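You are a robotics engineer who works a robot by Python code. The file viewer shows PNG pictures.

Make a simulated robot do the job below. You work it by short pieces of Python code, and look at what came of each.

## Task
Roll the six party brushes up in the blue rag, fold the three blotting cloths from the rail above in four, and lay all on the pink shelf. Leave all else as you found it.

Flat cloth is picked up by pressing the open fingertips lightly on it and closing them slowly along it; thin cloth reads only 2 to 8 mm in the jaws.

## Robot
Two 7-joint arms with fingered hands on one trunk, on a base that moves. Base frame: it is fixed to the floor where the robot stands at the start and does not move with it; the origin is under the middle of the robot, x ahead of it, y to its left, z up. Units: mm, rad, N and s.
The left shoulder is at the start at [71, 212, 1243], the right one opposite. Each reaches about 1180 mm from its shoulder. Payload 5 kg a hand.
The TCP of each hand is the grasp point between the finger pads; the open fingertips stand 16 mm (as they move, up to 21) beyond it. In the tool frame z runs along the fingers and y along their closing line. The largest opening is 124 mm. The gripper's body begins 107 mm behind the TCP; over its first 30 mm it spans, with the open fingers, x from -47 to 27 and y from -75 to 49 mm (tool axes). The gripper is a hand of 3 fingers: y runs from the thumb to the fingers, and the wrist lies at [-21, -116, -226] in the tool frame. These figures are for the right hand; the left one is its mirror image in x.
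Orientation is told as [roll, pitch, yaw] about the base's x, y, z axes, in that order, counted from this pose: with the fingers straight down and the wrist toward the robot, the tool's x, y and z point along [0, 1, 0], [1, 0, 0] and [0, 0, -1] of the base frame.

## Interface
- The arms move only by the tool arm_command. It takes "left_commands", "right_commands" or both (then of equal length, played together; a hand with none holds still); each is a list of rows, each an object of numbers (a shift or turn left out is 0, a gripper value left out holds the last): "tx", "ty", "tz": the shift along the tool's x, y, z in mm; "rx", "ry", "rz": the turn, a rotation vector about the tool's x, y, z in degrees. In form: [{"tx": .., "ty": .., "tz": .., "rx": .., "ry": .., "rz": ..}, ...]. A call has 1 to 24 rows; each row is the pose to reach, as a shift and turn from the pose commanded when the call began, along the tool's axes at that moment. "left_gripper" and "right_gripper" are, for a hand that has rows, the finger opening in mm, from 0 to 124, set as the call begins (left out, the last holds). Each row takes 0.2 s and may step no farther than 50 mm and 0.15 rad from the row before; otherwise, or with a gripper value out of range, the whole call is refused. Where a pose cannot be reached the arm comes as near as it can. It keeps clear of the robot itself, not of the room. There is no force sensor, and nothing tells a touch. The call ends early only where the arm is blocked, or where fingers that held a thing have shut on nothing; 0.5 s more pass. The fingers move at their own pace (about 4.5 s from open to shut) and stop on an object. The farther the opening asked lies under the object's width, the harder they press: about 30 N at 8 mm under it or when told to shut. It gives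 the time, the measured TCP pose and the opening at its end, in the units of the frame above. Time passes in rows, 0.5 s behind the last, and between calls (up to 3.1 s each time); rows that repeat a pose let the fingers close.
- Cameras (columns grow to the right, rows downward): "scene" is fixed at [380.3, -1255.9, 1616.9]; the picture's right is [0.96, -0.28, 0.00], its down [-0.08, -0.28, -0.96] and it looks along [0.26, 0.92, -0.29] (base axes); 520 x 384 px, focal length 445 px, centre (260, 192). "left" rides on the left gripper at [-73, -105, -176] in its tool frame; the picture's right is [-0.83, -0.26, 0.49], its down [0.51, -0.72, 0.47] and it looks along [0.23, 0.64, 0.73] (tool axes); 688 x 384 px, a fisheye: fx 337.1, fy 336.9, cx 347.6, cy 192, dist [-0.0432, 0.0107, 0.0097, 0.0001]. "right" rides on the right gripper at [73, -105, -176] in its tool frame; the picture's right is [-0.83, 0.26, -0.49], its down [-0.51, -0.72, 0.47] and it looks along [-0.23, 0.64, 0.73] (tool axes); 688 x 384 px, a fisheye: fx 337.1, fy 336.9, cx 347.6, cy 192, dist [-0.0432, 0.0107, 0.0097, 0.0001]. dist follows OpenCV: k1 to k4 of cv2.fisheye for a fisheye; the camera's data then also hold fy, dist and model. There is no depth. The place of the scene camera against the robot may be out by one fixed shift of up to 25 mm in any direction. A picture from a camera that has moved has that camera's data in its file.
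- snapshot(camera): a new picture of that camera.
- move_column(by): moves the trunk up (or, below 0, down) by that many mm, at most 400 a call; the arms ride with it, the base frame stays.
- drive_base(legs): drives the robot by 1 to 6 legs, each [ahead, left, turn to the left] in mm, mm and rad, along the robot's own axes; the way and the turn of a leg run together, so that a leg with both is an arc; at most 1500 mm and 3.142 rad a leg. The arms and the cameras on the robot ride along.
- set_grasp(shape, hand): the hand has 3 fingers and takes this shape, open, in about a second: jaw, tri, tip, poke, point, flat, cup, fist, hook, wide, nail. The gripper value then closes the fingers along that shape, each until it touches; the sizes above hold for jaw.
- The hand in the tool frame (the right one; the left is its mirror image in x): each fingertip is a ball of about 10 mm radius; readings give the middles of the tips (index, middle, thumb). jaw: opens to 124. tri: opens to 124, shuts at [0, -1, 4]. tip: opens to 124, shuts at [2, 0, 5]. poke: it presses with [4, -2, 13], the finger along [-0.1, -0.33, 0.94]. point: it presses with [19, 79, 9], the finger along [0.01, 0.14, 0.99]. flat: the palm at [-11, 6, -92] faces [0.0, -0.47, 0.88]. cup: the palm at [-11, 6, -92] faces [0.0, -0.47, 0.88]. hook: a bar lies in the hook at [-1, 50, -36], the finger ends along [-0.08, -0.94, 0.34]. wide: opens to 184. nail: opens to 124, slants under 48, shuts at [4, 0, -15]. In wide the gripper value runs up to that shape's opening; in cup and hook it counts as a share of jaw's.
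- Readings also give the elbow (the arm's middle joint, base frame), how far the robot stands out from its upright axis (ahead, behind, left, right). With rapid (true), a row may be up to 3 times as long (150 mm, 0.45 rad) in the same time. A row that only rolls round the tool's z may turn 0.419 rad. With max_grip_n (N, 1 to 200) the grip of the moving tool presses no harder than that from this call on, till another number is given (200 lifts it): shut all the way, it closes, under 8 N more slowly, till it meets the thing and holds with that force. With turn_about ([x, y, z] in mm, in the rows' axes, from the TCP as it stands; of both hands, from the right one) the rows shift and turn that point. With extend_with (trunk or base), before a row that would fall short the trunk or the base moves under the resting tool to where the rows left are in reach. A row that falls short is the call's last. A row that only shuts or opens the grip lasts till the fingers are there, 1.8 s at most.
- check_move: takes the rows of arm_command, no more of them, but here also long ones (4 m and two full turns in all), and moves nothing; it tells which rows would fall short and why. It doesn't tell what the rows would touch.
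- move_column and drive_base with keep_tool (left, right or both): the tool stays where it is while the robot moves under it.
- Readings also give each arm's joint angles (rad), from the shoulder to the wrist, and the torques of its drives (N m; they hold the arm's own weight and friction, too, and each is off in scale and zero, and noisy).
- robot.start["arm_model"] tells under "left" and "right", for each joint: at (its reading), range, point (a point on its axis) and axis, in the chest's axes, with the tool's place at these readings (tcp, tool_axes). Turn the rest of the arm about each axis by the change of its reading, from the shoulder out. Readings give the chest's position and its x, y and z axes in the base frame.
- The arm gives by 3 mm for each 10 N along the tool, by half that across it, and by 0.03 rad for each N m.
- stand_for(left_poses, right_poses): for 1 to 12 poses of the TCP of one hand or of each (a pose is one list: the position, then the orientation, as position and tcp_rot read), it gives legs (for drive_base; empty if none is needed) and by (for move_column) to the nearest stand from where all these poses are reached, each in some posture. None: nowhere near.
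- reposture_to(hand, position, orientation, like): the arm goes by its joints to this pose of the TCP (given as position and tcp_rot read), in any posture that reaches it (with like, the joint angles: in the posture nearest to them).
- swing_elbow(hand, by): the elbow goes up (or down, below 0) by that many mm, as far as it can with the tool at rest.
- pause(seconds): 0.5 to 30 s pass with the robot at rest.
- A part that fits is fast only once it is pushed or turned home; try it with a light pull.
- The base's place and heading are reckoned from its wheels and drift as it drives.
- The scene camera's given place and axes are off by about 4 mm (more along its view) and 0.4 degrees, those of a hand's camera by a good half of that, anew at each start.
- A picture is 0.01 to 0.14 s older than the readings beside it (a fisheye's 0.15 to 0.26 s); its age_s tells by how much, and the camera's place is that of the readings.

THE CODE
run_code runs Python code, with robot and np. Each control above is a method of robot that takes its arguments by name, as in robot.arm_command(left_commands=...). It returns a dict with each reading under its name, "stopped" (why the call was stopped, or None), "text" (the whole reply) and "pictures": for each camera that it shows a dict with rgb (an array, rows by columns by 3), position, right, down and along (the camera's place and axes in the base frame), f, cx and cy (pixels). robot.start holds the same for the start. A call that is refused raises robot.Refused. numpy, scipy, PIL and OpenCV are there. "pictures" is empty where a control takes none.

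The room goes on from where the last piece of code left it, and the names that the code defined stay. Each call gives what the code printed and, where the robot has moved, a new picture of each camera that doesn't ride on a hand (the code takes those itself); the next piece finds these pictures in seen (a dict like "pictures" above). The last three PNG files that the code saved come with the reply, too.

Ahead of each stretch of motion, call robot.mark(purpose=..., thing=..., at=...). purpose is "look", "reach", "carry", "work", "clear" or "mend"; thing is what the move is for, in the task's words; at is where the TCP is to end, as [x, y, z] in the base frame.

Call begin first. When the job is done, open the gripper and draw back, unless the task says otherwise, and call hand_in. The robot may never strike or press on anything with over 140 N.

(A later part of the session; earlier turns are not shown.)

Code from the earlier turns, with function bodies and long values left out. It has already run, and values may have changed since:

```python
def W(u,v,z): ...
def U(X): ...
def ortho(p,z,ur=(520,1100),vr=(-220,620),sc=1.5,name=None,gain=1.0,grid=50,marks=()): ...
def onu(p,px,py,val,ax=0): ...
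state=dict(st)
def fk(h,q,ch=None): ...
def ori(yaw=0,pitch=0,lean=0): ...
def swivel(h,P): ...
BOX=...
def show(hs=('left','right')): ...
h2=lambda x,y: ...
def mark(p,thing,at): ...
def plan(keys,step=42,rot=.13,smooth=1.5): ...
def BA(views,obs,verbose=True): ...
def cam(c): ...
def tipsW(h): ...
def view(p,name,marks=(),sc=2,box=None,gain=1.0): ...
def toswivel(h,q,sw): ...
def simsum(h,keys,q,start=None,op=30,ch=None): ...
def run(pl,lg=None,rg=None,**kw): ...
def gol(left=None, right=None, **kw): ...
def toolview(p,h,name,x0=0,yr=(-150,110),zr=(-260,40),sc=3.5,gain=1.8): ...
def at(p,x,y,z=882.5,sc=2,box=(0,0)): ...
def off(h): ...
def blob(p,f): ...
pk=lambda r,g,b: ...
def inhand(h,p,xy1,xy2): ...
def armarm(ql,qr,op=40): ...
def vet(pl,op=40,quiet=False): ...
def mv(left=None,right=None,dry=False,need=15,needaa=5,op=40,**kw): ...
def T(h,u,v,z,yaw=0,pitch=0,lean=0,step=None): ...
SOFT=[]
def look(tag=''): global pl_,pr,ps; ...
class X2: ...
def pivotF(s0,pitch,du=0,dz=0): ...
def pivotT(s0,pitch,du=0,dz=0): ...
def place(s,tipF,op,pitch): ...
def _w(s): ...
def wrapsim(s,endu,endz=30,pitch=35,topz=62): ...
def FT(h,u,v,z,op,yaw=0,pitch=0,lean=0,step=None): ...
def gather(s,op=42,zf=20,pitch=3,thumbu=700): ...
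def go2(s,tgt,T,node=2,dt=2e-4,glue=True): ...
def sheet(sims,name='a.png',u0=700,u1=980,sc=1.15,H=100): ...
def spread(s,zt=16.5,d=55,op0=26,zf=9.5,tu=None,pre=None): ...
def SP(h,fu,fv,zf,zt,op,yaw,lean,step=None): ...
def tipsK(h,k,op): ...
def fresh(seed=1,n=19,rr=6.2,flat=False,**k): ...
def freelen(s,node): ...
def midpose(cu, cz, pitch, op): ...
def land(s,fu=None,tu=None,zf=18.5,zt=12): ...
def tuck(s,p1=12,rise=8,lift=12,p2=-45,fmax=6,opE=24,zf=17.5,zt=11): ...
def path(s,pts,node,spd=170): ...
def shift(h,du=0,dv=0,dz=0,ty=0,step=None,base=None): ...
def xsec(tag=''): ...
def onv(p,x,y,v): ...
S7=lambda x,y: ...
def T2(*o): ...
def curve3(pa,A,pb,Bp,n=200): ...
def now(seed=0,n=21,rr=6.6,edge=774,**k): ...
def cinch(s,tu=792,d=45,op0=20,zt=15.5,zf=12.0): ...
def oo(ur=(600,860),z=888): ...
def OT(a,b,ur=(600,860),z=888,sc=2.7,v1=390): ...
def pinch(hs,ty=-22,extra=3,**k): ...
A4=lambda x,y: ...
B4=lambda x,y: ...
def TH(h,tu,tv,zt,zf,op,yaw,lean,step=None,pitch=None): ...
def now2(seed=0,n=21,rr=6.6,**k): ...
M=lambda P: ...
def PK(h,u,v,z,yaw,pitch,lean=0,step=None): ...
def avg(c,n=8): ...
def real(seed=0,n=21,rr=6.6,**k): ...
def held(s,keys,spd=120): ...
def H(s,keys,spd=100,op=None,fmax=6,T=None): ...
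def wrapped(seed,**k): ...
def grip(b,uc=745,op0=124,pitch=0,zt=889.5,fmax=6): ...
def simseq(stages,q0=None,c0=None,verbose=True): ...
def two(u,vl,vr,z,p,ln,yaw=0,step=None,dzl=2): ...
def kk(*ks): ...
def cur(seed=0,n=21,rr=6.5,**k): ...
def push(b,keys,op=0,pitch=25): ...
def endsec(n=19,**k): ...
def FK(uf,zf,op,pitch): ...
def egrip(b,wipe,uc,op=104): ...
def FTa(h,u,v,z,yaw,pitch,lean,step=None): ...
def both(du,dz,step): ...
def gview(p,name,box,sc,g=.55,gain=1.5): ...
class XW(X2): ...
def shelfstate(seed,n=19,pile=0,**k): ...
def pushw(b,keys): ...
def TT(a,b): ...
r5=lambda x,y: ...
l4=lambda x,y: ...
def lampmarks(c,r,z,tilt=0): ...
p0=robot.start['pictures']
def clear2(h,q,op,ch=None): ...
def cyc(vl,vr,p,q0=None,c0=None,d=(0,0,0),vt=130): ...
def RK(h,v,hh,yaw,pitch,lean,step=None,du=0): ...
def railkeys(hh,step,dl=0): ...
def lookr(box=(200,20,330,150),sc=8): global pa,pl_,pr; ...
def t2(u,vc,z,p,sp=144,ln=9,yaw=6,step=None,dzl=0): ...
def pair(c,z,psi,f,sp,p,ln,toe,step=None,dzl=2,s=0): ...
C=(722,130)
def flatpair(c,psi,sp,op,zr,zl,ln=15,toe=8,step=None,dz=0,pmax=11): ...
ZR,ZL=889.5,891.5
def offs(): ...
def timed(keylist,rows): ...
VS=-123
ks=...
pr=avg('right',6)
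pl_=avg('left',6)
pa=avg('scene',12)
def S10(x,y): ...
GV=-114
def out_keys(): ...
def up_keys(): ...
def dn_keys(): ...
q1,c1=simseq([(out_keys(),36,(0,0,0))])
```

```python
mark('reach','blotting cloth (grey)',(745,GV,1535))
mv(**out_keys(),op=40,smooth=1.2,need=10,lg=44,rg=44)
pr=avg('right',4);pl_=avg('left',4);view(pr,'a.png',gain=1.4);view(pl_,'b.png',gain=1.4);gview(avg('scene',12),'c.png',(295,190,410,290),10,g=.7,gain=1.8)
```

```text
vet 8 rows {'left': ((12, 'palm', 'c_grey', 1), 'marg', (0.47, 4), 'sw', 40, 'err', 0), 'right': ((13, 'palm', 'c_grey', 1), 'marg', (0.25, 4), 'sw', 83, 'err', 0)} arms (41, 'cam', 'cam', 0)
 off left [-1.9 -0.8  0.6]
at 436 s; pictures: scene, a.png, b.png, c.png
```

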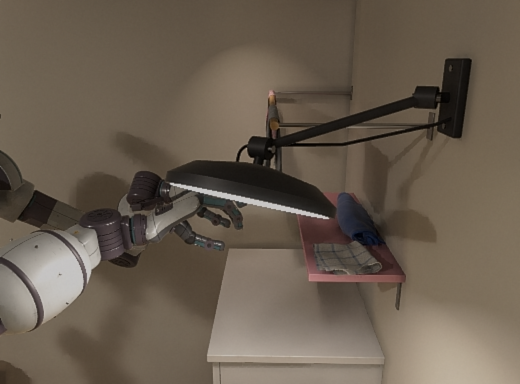

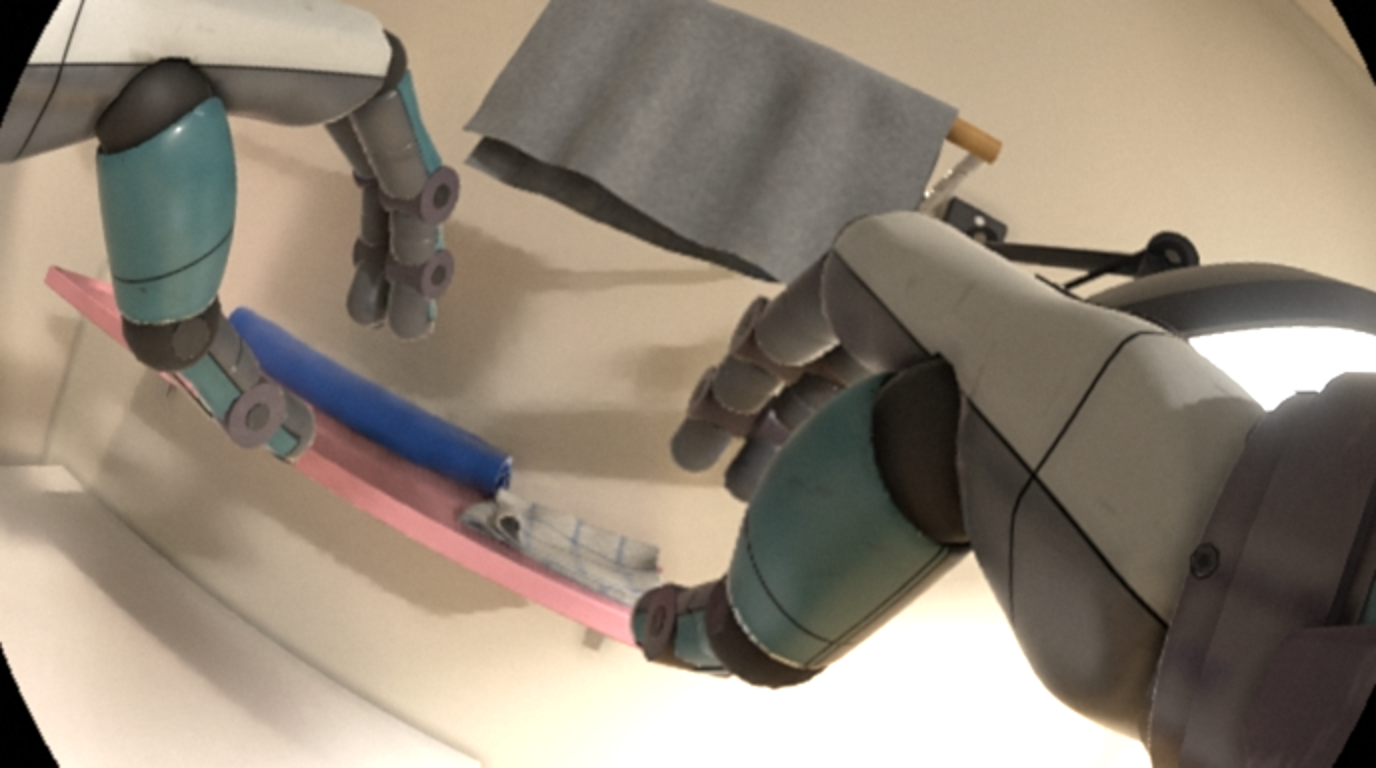

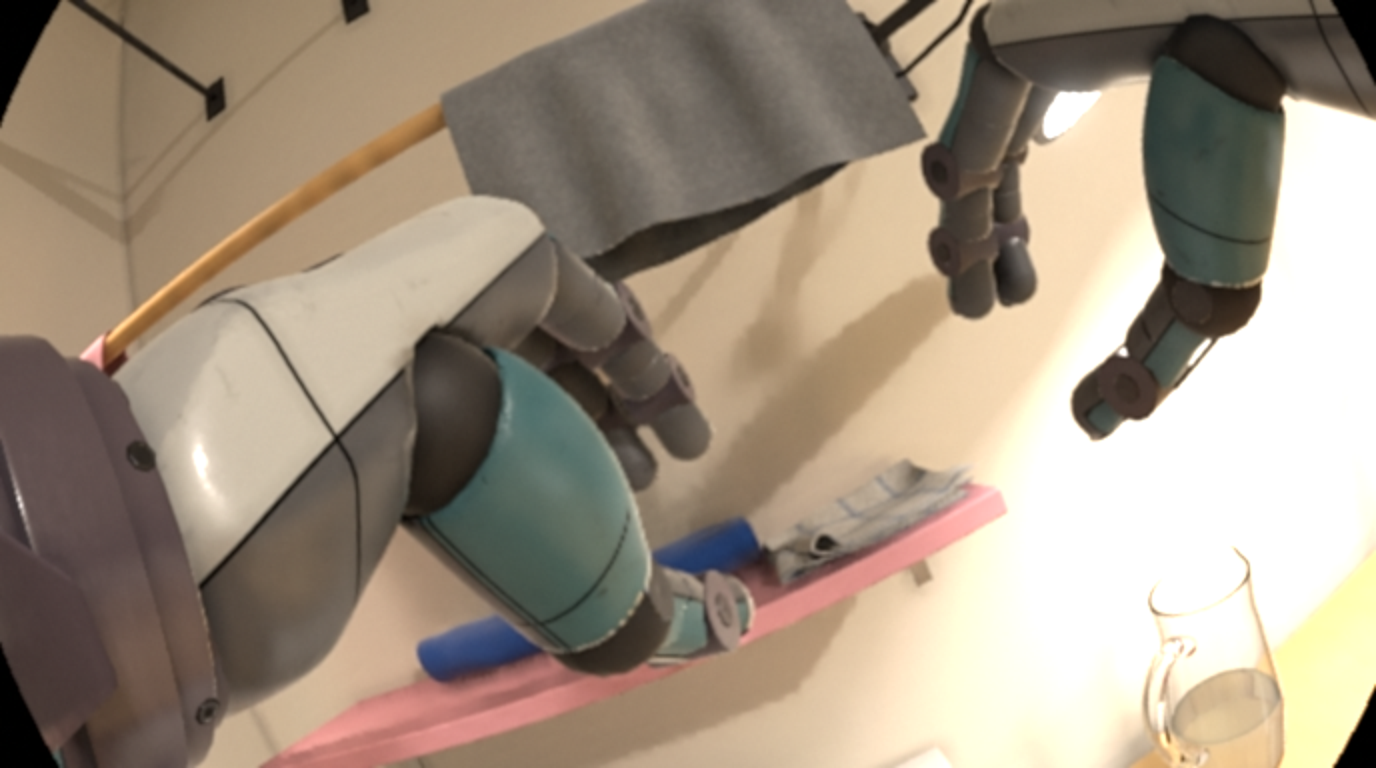

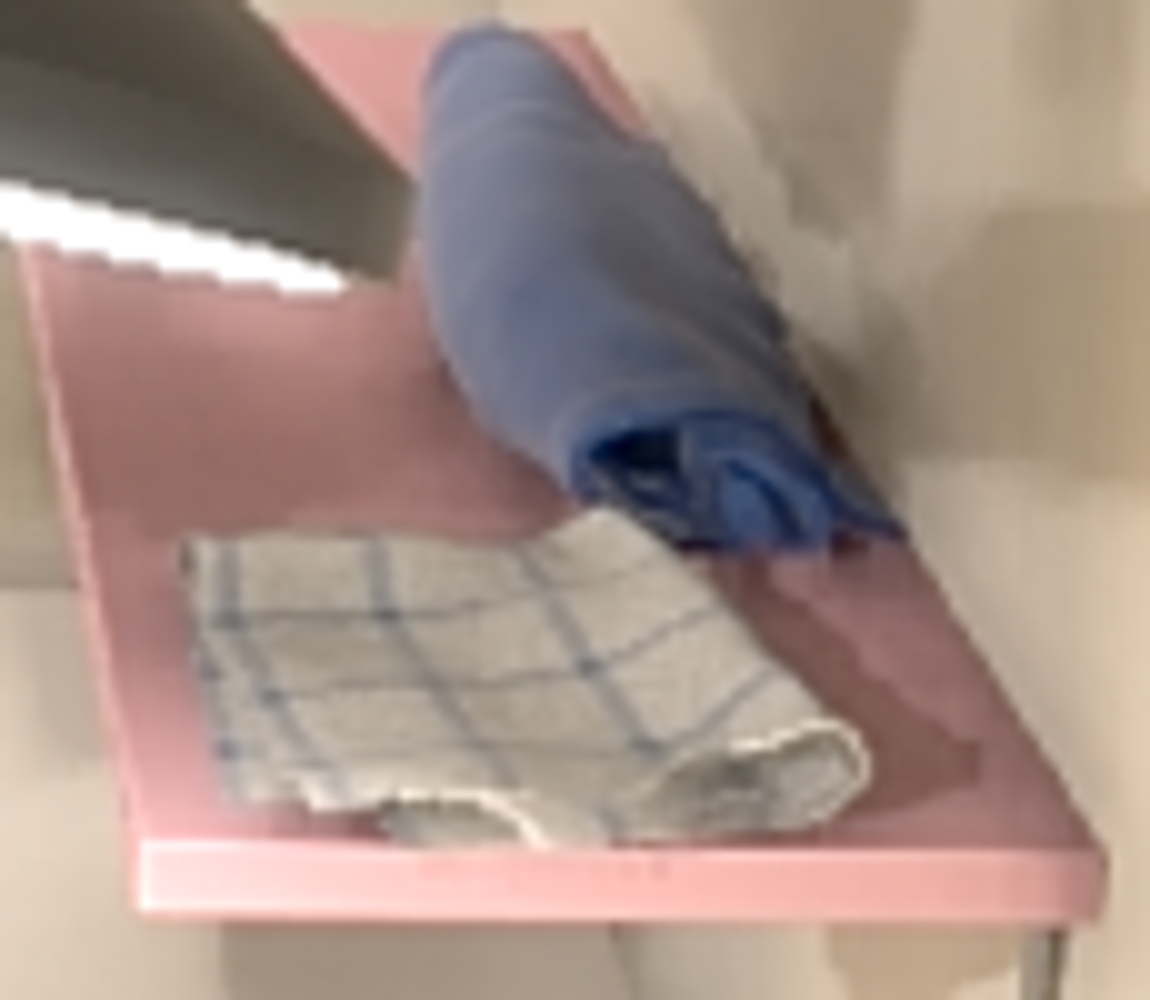

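```python
for x,y in [(215,98),(355,8)]: print('plate',onu(pl_,*h2(x,y),1036))
v0=onu(pl_,*h2(215,98),1036)[1];print('bar',onu(pl_,*h2(75,3),v0,ax=1))
print('FL',onu(pr,*h2(464,128),740),'BL',onu(pr,*h2(466,162),752),'top R',onu(pr,*h2(955,115),745),'top L',onu(pl_,*h2(442,105),745))
print('FR',[onu(pl_,*h2(925,137),u) for u in(730,740,750)])
print('mid front/back',onu(pr,*h2(665,225),738),onu(pr,*h2(660,246),758),onu(pl_,*h2(845,163),745),onu(pl_,*h2(750,203),738),onu(pl_,*h2(755,218),758))
view(p0['left'],'a.png',sc=1.5);view(p0['right'],'b.png',sc=1.5);view(pa,'c.png',sc=2,gain=1.6)
```

```text
plate [1036.   375.9 1929.6]
plate [1036.   139.5 1920.6]
bar [ 760.5  375.9 1923.5]
FL [ 740.     4.3 1352.7] BL [ 752.    -1.4 1339.1] top R [ 745.  -228.8 1481.5] top L [ 745.     6.7 1480.6]
FR [array([ 730. , -214.2, 1341.9]), array([ 740. , -219.4, 1345. ]), array([ 750. , -224.5, 1348.2])]
mid front/back [ 738.  -116.  1344.9] [ 758.  -115.6 1339.6] [ 745.  -173.6 1348.7] [ 738.  -118.2 1345.6] [ 758.  -120.8 1343.5]
at 436 s; pictures: a.png, b.png, c.png
```

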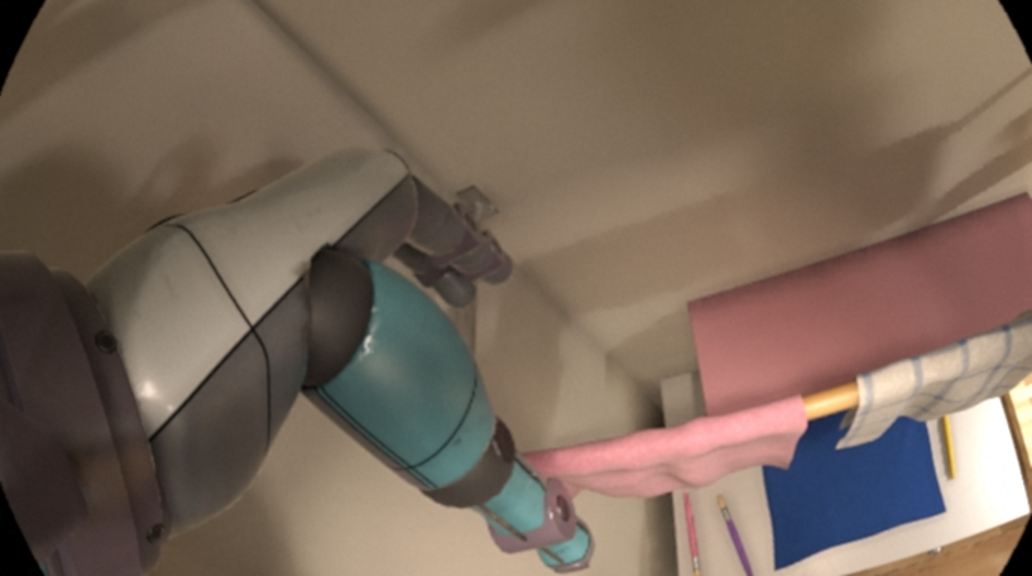

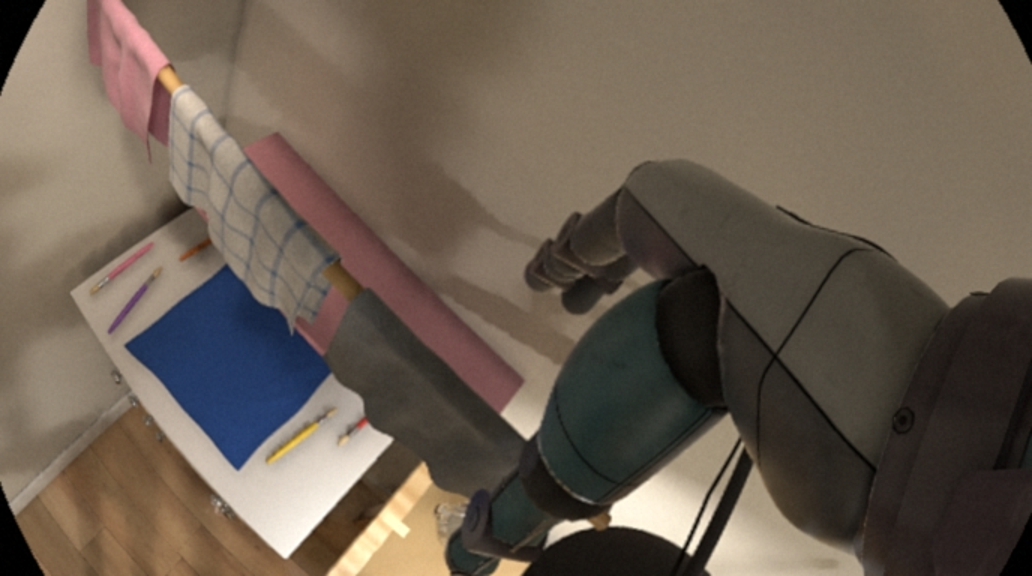

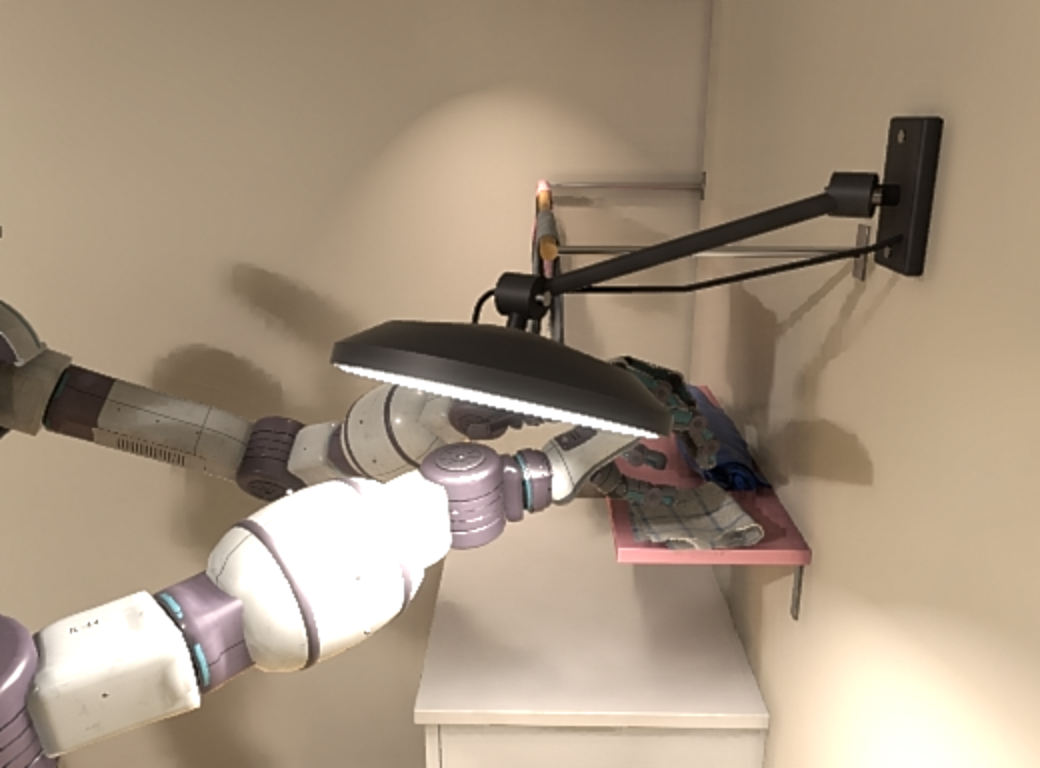

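```python
BOX['high']=([600,100,1890],[1037,420,1980])
GV=-111.5;SP=158
ks=kk(pair((630,GV),1385,0,0,SP,48,9,6,dzl=0),pair((690,GV),1522,0,0,SP,28,8,5,dzl=0),pair((744,GV),1532,0,0,SP,13,7,4,dzl=0,step=25))
mv(**ks,op=44,smooth=1.5,lg=38,rg=38)
def railpair(vl,vr,hh,step,lnl=7,lnr=-7,yl=-4,yr=4,pl__=6,pr__=8,du=1.8,dz=-1):
    out=[]
    for v,y,p,ln in((vl,yl,pl__,lnl),(vr,yr,pr__,lnr)):
        R=ori(y,p,ln);z=U(R[:,2]);c=np.array([748+du,v,1477+dz])-z*(hh+4.3);c[1]=v;out.append((W(*c),R,step))
    return tuple(out)
show();lookr((230,50,320,160),9)
print(tipsW('left').round(0),tipsW('right').round(0))
```

```text
vet 11 rows {'left': ((101, 'palm', 'c_grey', 5), 'marg', (0.31, 2), 'sw', 40, 'err', 0), 'right': ((63, 'palm', 'lamp', 3), 'marg', (0.25, 4), 'sw', 67, 'err', 0)} arms (20, 'cam', 'cam', 10)
 off right [-1.9 -0.2  1.4]
left tcp [ 742.7  -32.7 1532.9] ypl [-4.1 13.2  6.9] w 38.7 q [ 2.34 -0.02 -0.76  0.89  0.86 -1.57  0.52] sw 53 elb [ 331.  215. 1410.] (83, 'thumb', 'c_grey')
right tcp [ 742.1 -190.7 1533.4] ypl [ 4.1 13.  -6.9] w 38.1 q [ 2.48  0.7  -1.17  1.24  1.24 -1.55  0.61] sw 66 elb [ 341. -465. 1419.] (82, 'thumb', 'c_grey')
t 439.2 stopped None base [-155.2, 0.6, -0.132] chest [-105.7, -6.9, 1252.1] [-438.0, 126.0]
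[[ 771.  -44. 1536.]
 [ 773.  -20. 1533.]
 [ 715.  -31. 1523.]] [[ 770. -180. 1536.]
 [ 773. -204. 1533.]
 [ 714. -192. 1522.]]
at 439 s; pictures: scene, a.png, b.png, c.png
```

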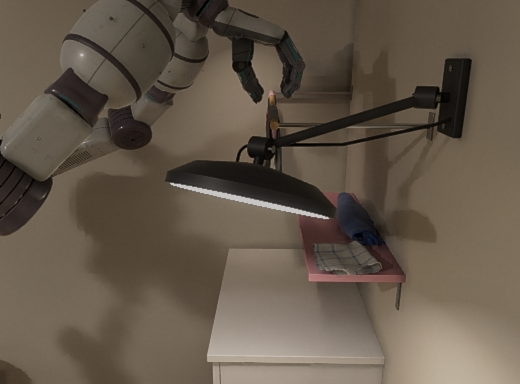

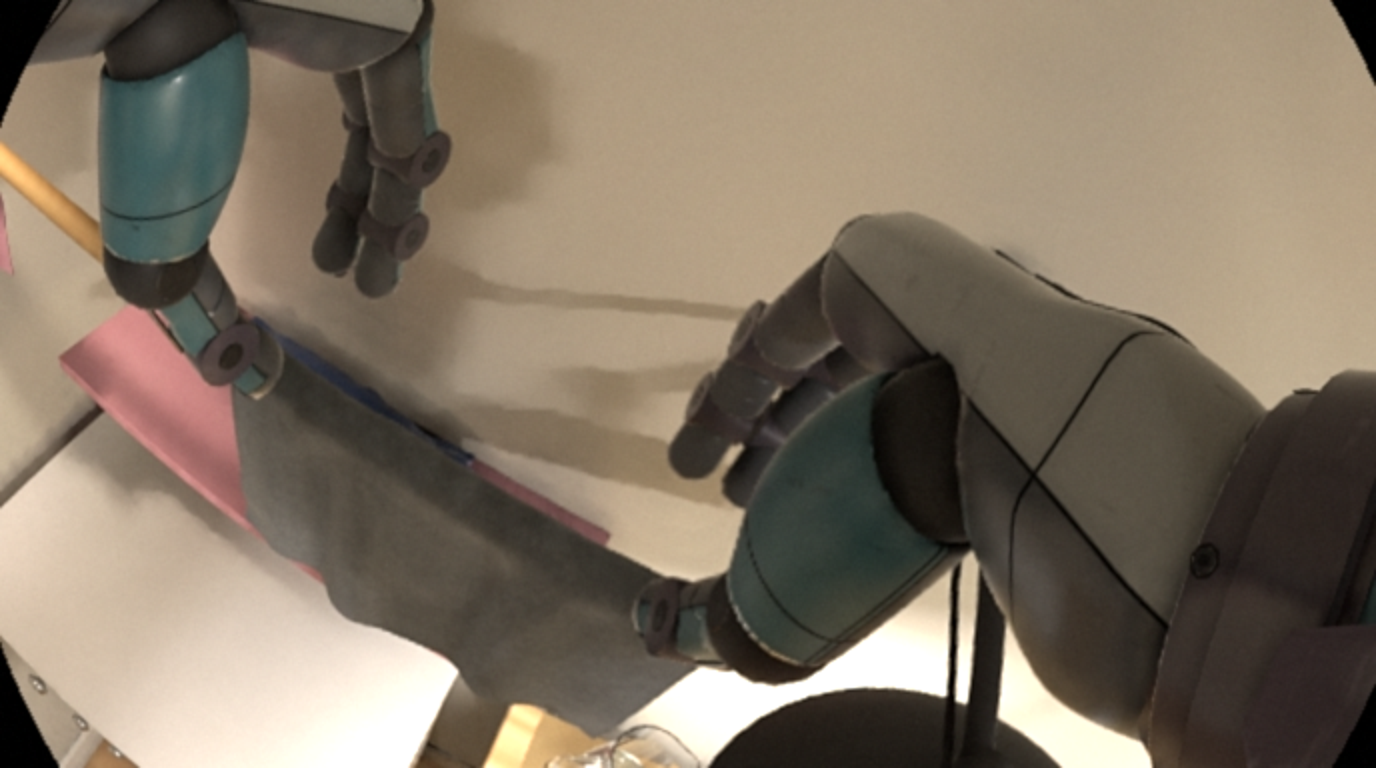

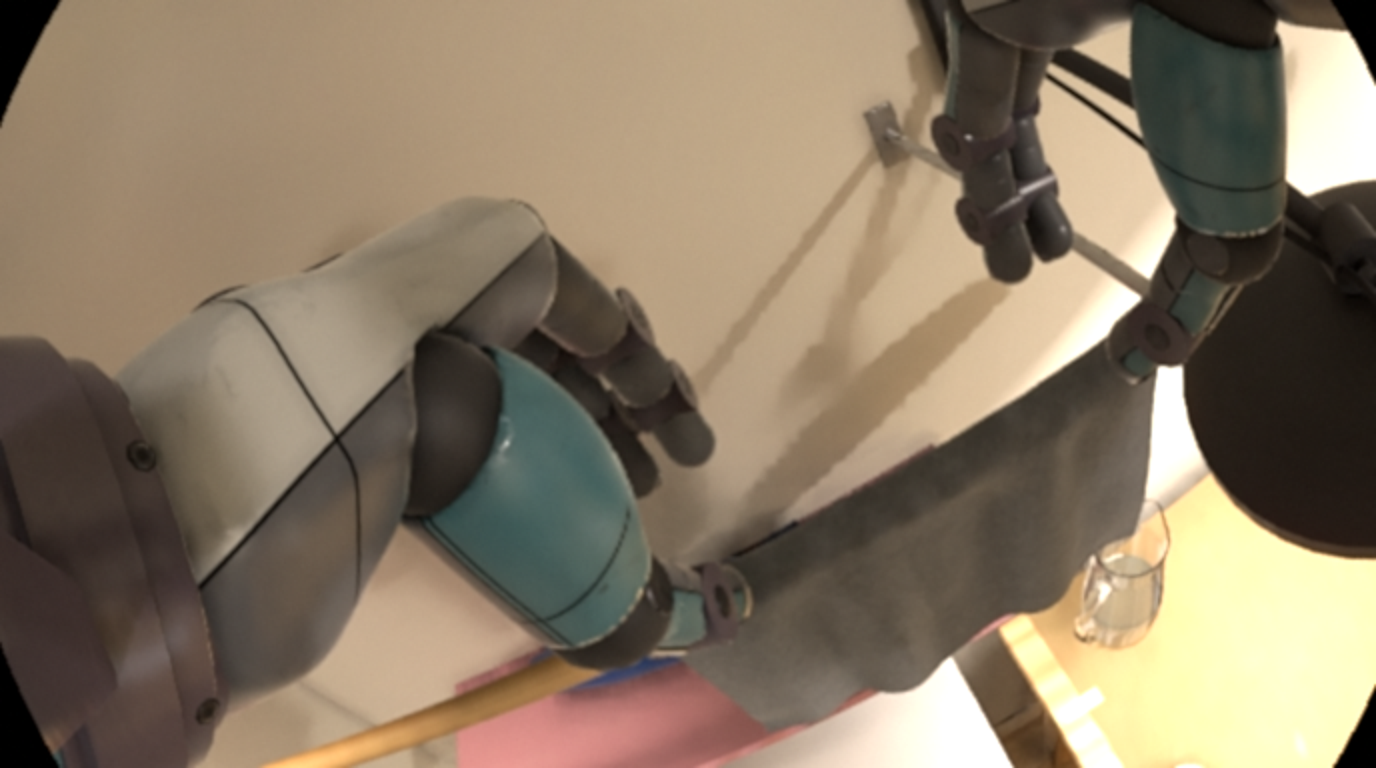

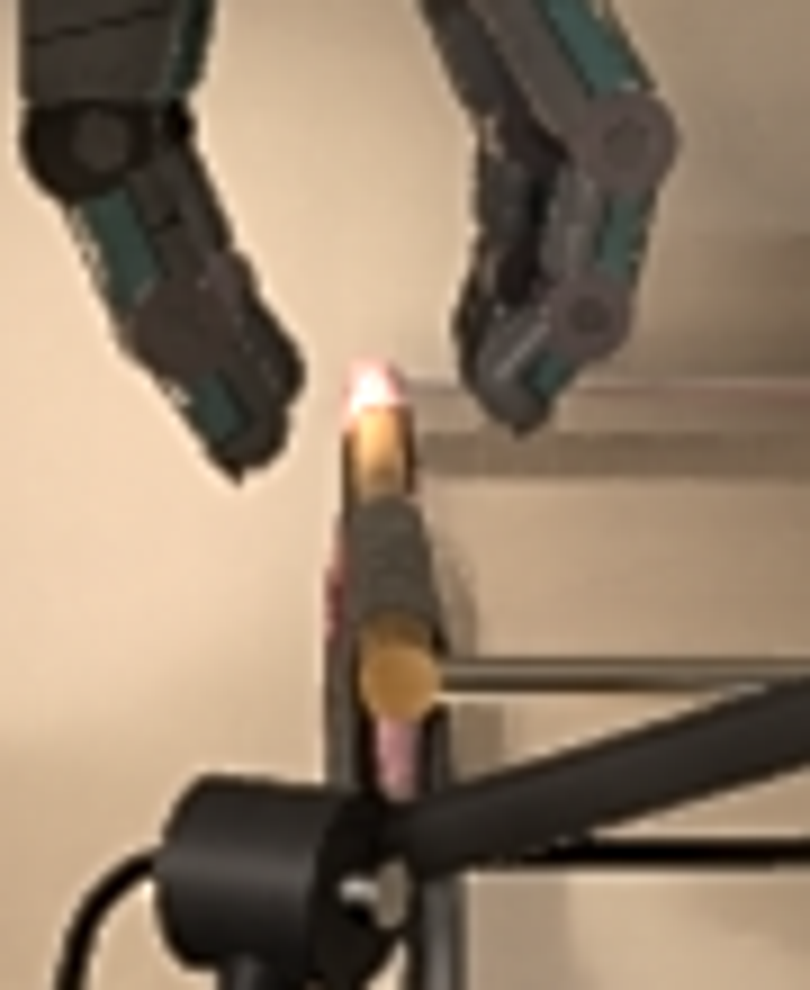

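```python
VL,VR=GV+SP/2,GV-SP/2
rp=lambda hh,st: railpair(VL,VR,hh,st,8,-8,-5,5,5,9)
mark('reach','blotting cloth (grey)',(748,GV,1484))
mv(**kk(rp(22,14),rp(3,8)),op=36,smooth=.8,lg=34,rg=34)
pl=plan(kk(rp(4,.35),rp(19,1.7),rp(27,4)),smooth=.3);print(len(pl['left']))
try: run(pl,lg=0,rg=0,max_grip_n=10)
except RuntimeError: pass
print(state['left_fingertips'],state['right_fingertips']);lookr((230,50,320,160),9)
```

```text
vet 6 rows {'left': ((72, 'palm', 'c_grey', 5), 'marg', (0.34, 2), 'sw', 51, 'err', 0), 'right': ((56, 'fore', 'lamp', 5), 'marg', (0.45, 6), 'sw', 67, 'err', 0)} arms (22, 'cam', 'cam', 0)
 off left [-1.8 -0.8  1.7]
14
 off left [-1.8 -0.3  1.8]
 off right [-1.6  0.8  1.5]
[[-8.5, 7.7, 5.2], [14.9, 8.7, 3.2], [-1.1, -10.0, 1.7]] [[8.1, 10.1, 5.1], [-16.1, 10.3, 4.5], [-0.4, -10.0, 3.2]]
at 448 s; pictures: scene, a.png, b.png, c.png
```

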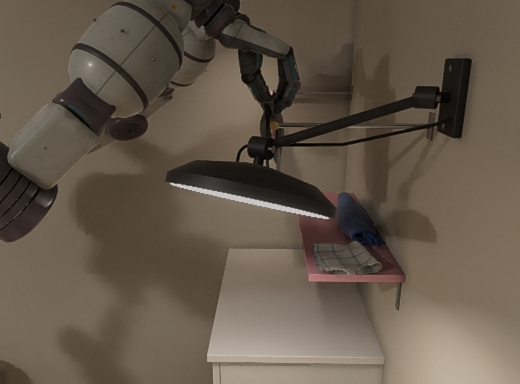

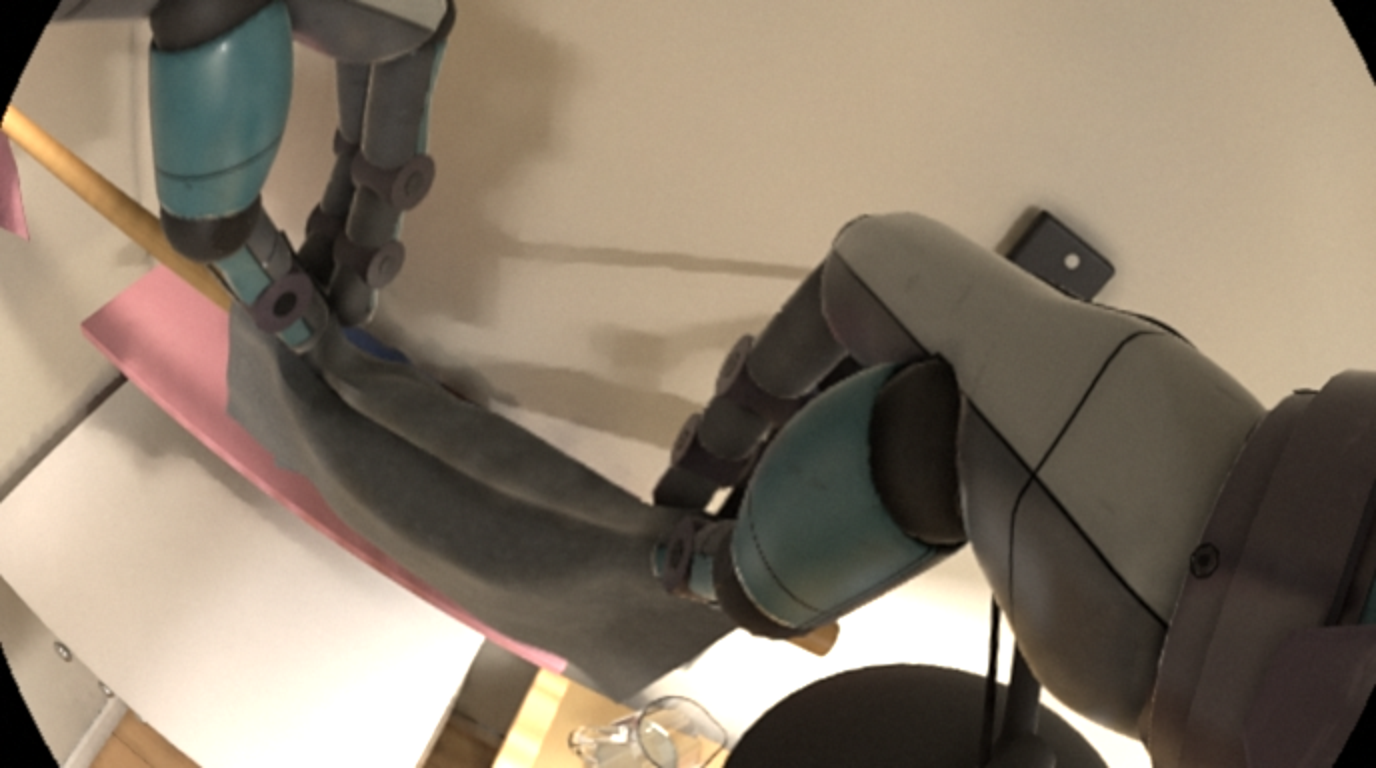

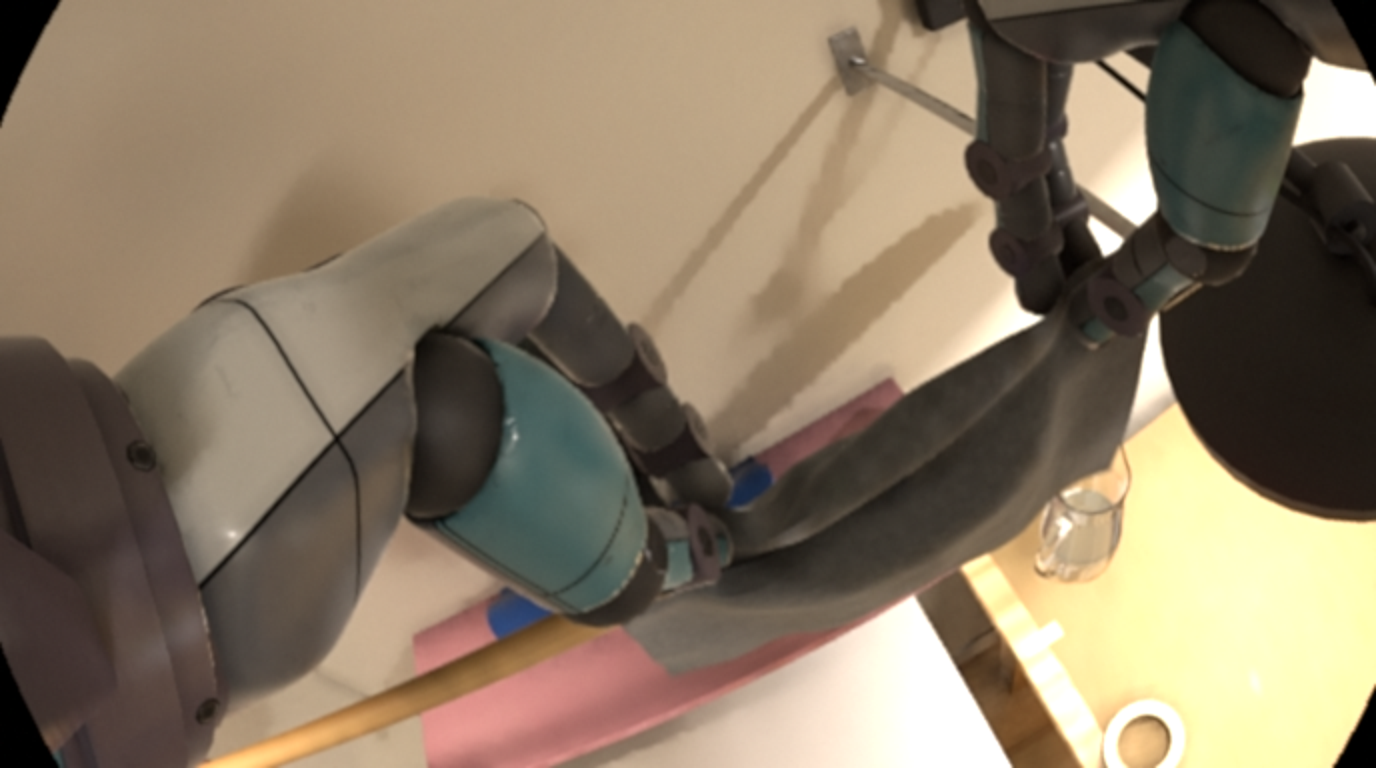

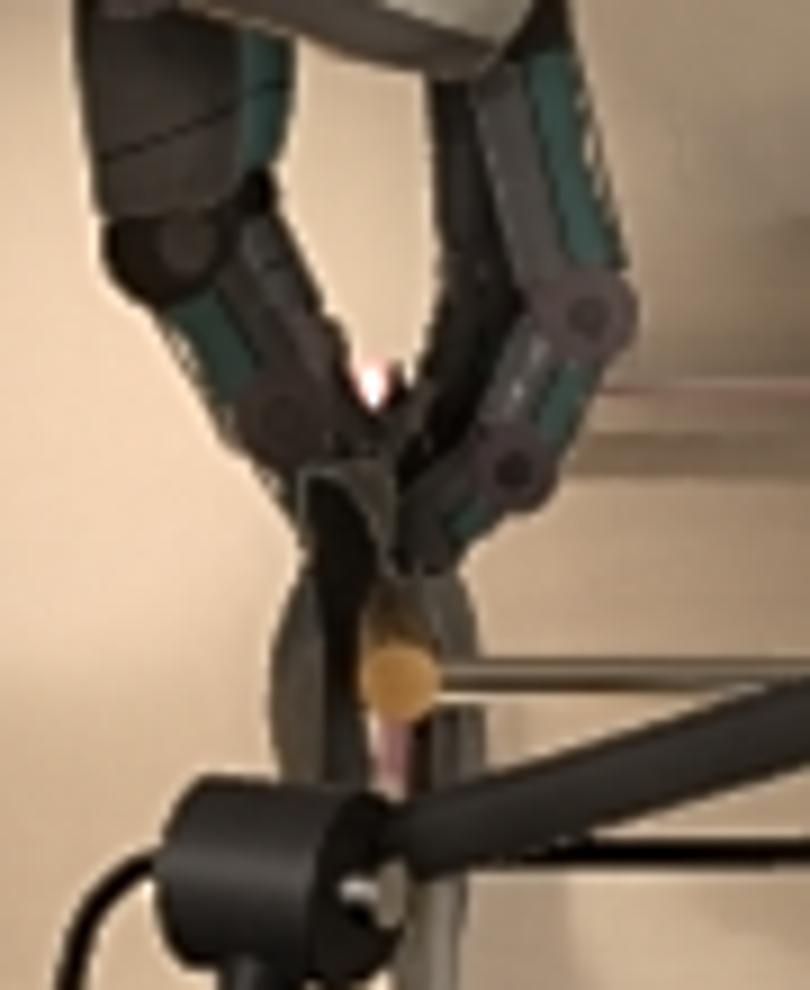

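```python
BOX.pop('c_grey',None);SOFT[:]=['rail','c_pink','pk1','roll']
C=(716,130);S2=163
ks=kk(pair((738,GV),1570,0,0,S2,14,8,5,22,0),pair((715,GV),1625,0,0,S2,24,8,5,26,0),pair((668,GV+8),1605,0,0,S2,30,8,5,26,0),pair((650,GV+55),1480,0,0,S2,35,8,5,38,0),pair((660,30),1280,8,0,S2,40,8,5,None,0),pair((660,65),1130,30,0,S2,34,8,5,None,1),
 pair(C,1048,45,-98,S2,27,8,5,step=28),pair(C,1015,45,-82,S2,23,8,5,step=17),pair(C,988,45,-58,S2,20,8,5,step=18),pair(C,950,45,-15,S2,16,8,5,step=22),pair(C,913,45,34,S2,14,8,5,step=20),pair(C,899,45,55,S2,14,8,5,step=11))
mark('carry','blotting cloth (grey)',(755,169,900))
mv(**ks,op=10,smooth=1.6,rot=.12)
look();show();print(state['left_fingertips'],state['right_fingertips'])
```

```text
vet 37 rows {'left': ((9, 'elbow', 'leftwall', 16), 'marg', (0.06, 6), 'sw', 64, 'err', 0), 'right': ((37, 'wrist', 'shelf', 35), 'marg', (0.43, 1), 'sw', 90, 'err', 0)} arms (31, 'cam', 'cam', 0)
Traceback (most recent call last):
  File "code263", line 6, in <module>
    mv(**ks,op=10,smooth=1.6,rot=.12)
    ~~^^^^^^^^^^^^^^^^^^^^^^^^^^^^^^^
  File "code61", line 34, in mv
    assert w>=need and aa>=needaa,'too close, not moved'
           ^^^^^^^^^^^^^^^^^^^^^^
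AssertionError: too close, not moved
at 448 s; pictures: none, as the robot has not moved
```

```python
sub=lambda ks,a,b:{h:v[a:b] for h,v in ks.items()}
q1,c1=simseq([(sub(ks,0,5),10,(0,0,0))])
def second(C2=(720,132),PS=-50):
    return [(kk(pair(C,932,45,60,S2,15,8,5),pair(C,960,25,10,130,13,12,9),pair(C,955,-10,0,105,9,15,11),pair(C2,945,PS,0,88,5,15,10),flatpair(C2,PS,84,48,ZR,ZL,toe=9),pair((712,135),985,PS,0,86,17,15,10),pair((700,138),1030,-45,0,86,22,15,10),pair((690,150),1065,-25,0,86,27,15,10)),48,(0,0,0)),
     (kk(pair((705,220),1150,-10,0,86,44,14,9),pair((750,320),1200,0,0,86,55,13,9),pair((830,335),1200,0,0,86,55,13,9),pair((948,335),1176,0,0,86,50,13,9)),10,(0,0,0))]
for swl,swr in ((22,None),(22,62),(10,55)):
    q0=dict(q1);q0['left']=toswivel('left',q1['left'],swl)
    if swr: q0['right']=toswivel('right',q1['right'],swr)
    simseq([(sub(ks,5,None),10,(0,0,0))]+second(),q0=q0,c0=c1)
```

```text
left 20 (6, 'elbow', 'leftwall', 19) marg (0.38, 2) sw 66 err 0 [ 1.81  0.64 -0.98  2.03  0.45 -1.28  1.08]
   right 20 (79, 'fore', 'lamp', 0) marg (0.43, 1) sw 80 err 0 [ 2.03  0.95 -1.25  2.08  0.56 -1.09  1.24]
   arms (31, 'cam', 'cam')
 swing to 22 [ 1.39  0.15 -0.36  2.03  0.19 -1.5   0.44] dz -187 margin 0.49
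   left 22 (101, 'body', 'table', 21) marg (0.22, 6) sw 18 err 0 [ 1.06  0.12 -0.38  1.67 -0.27 -1.5   0.86]
   right 22 (37, 'wrist', 'shelf', 20) marg (0.44, 4) sw 91 err 0 [ 1.86  0.43 -1.6   1.06  1.81 -0.54 -0.25]
   arms (37, 'cam', 'cam')
   left 31 (30, 'wrist', 'shelf', 20) marg (0.42, 6) sw 15 err 0 [ 1.29  0.24 -0.13  1.46  1.13 -1.37 -0.4 ]
   right 31 (26, 'wrist', 'shelf', 1) marg (0.21, 6) sw 100 err 0 [ 2.14  0.46 -1.78  1.87  0.46 -1.52  2.01]
   arms (6, 'fore', 'cam')
   left 16 (22, 'palm', 'c_pink', 10) marg (0.58, 2) sw 0 err 0 [ 1.71  0.18  0.06  0.64  1.16 -0.77 -0.92]
   right 16 (28, 'thumb', 'shelf', 15) marg (0.42, 2) sw 107 err 0 [ 2.12  0.01 -1.85  0.77  0.13 -0.56  1.9 ]
   arms (34, 'cam', 'cam')
 swing to 22 [ 1.39  0.15 -0.36  2.03  0.19 -1.5   0.44] dz -187 margin 0.49
 swing to 62 [ 1.68  0.81 -0.81  2.08  0.53 -1.23  0.98] dz -105 margin 0.43
   left 22 (101, 'body', 'table', 21) marg (0.22, 6) sw 18 err 0 [ 1.06  0.12 -0.38  1.67 -0.27 -1.5   0.86]
   right 22 (36, 'wrist', 'shelf', 21) marg (0.44, 4) sw 67 err 0 [ 1.65  0.4  -1.16  1.06  1.45 -0.75 -0.23]
   arms (37, 'cam', 'cam')
   left 31 (30, 'wrist', 'shelf', 20) marg (0.42, 6) sw 15 err 0 [ 1.29  0.24 -0.13  1.46  1.13 -1.37 -0.4 ]
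   right 31 (26, 'wrist', 'shelf', 1) marg (0.06, 6) sw 73 err 0 [ 1.73  0.45 -1.29  1.87  0.19 -1.65  1.63]
   arms (6, 'fore', 'cam')
   left 16 (22, 'palm', 'c_pink', 10) marg (0.58, 2) sw 0 err 0 [ 1.71  0.18  0.06  0.64  1.16 -0.77 -0.92]
   right 16 (28, 'thumb', 'shelf', 15) marg (0.38, 6) sw 79 err 0 [ 1.95  0.02 -1.4   0.77 -0.03 -0.57  1.55]
   arms (34, 'cam', 'cam')
 swing to 10 [ 1.34 -0.02 -0.24  2.03  0.1  -1.52  0.26] dz -207 margin 0.38
 swing to 55 [ 1.59  0.74 -0.68  2.08  0.5  -1.28  0.88] dz -143 margin 0.43
   left 22 (101, 'body', 'table', 21) marg (0.3, 2) sw 5 err 0 [ 1.01 -0.03 -0.22  1.67 -0.4  -1.44  0.69]
   right 22 (37, 'wrist', 'shelf', 20) marg (0.44, 4) sw 59 err 0 [ 1.59  0.37 -1.01  1.06  1.34 -0.82 -0.25]
   arms (37, 'cam', 'cam')
   left 31 (31, 'wrist', 'shelf', 20) marg (0.35, 6) sw 3 err 0 [ 1.28  0.11  0.03  1.46  0.99 -1.5  -0.47]
   right 31 (26, 'wrist', 'shelf', 1) marg (0.05, 6) sw 64 err 0 [ 1.61  0.41 -1.15  1.87  0.1  -1.67  1.51]
   arms (-1, 'fore', 'cam')
   left 16 (22, 'palm', 'c_pink', 10) marg (0.5, 2) sw -10 err 0 [ 1.72  0.13  0.23  0.64  1.02 -0.82 -0.95]
   right 16 (28, 'thumb', 'shelf', 15) marg (0.37, 6) sw 71 err 0 [ 1.9   0.01 -1.26  0.77 -0.07 -0.57  1.45]
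   arms (34, 'cam', 'cam')
at 448 s; pictures: none, as the robot has not moved
```

```python
mv(**sub(ks,0,4),op=10,smooth=1.5,rot=.12)
q=np.array(state['left_joint angles']);print(swivel('left',fk('left',q)[2]))
qq=toswivel('left',q,30);dz=fk('left',qq)[2][3][2]-fk('left',q)[2][3][2]
simseq([(sub(ks,4,None),10,(0,0,0))]+second(),q0=dict(left=qq,right=np.array(state['right_joint angles'])))
lookr((170,40,330,200),6);print(dz,state['left_fingertips'],state['right_fingertips'])
```

```text
vet 13 rows {'left': ((82, 'wrist', 'high', 4), 'marg', (0.38, 2), 'sw', 63, 'err', 0), 'right': ((77, 'fore', 'lamp', 0), 'marg', (0.43, 1), 'sw', 72, 'err', 0)} arms (31, 'cam', 'cam', 0)
 off left [-2.4 -0.7  0.9]
 off right [-1.8 -0.1  0. ]
63.05896673925489
 swing to 30 [ 1.87  0.07 -0.43  1.72  0.45 -1.67  0.52] dz -113 margin 0.34
   left 29 (101, 'body', 'table', 28) marg (0.15, 6) sw 27 err 0 [ 1.11  0.22 -0.5   1.67 -0.17 -1.53  0.98]
   right 29 (37, 'wrist', 'shelf', 27) marg (0.44, 4) sw 92 err 0 [ 1.87  0.43 -1.62  1.06  1.83 -0.53 -0.25]
   arms (37, 'cam', 'cam')
   left 31 (29, 'wrist', 'shelf', 20) marg (0.46, 6) sw 24 err 0 [ 1.31  0.34 -0.26  1.46  1.24 -1.28 -0.36]
   right 31 (26, 'wrist', 'shelf', 1) marg (0.22, 6) sw 101 err 0 [ 2.16  0.45 -1.81  1.87  0.48 -1.51  2.02]
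   arms (10, 'fore', 'cam')
   left 16 (22, 'palm', 'c_pink', 10) marg (0.61, 4) sw 8 err 0 [ 1.71  0.22 -0.07  0.64  1.27 -0.73 -0.89]
   right 16 (28, 'thumb', 'shelf', 15) marg (0.41, 2) sw 108 err 0 [ 2.13  0.01 -1.87  0.77  0.13 -0.56  1.92]
   arms (34, 'cam', 'cam')
-113.25182801378764 [[-7.5, 9.1, 5.2], [14.9, 8.7, 3.2], [-1.1, -10.0, 1.7]] [[8.1, 10.1, 5.1], [-16.1, 10.3, 4.5], [-0.4, -10.0, 3.2]]
at 452 s; pictures: scene, a.png, b.png, c.png
```

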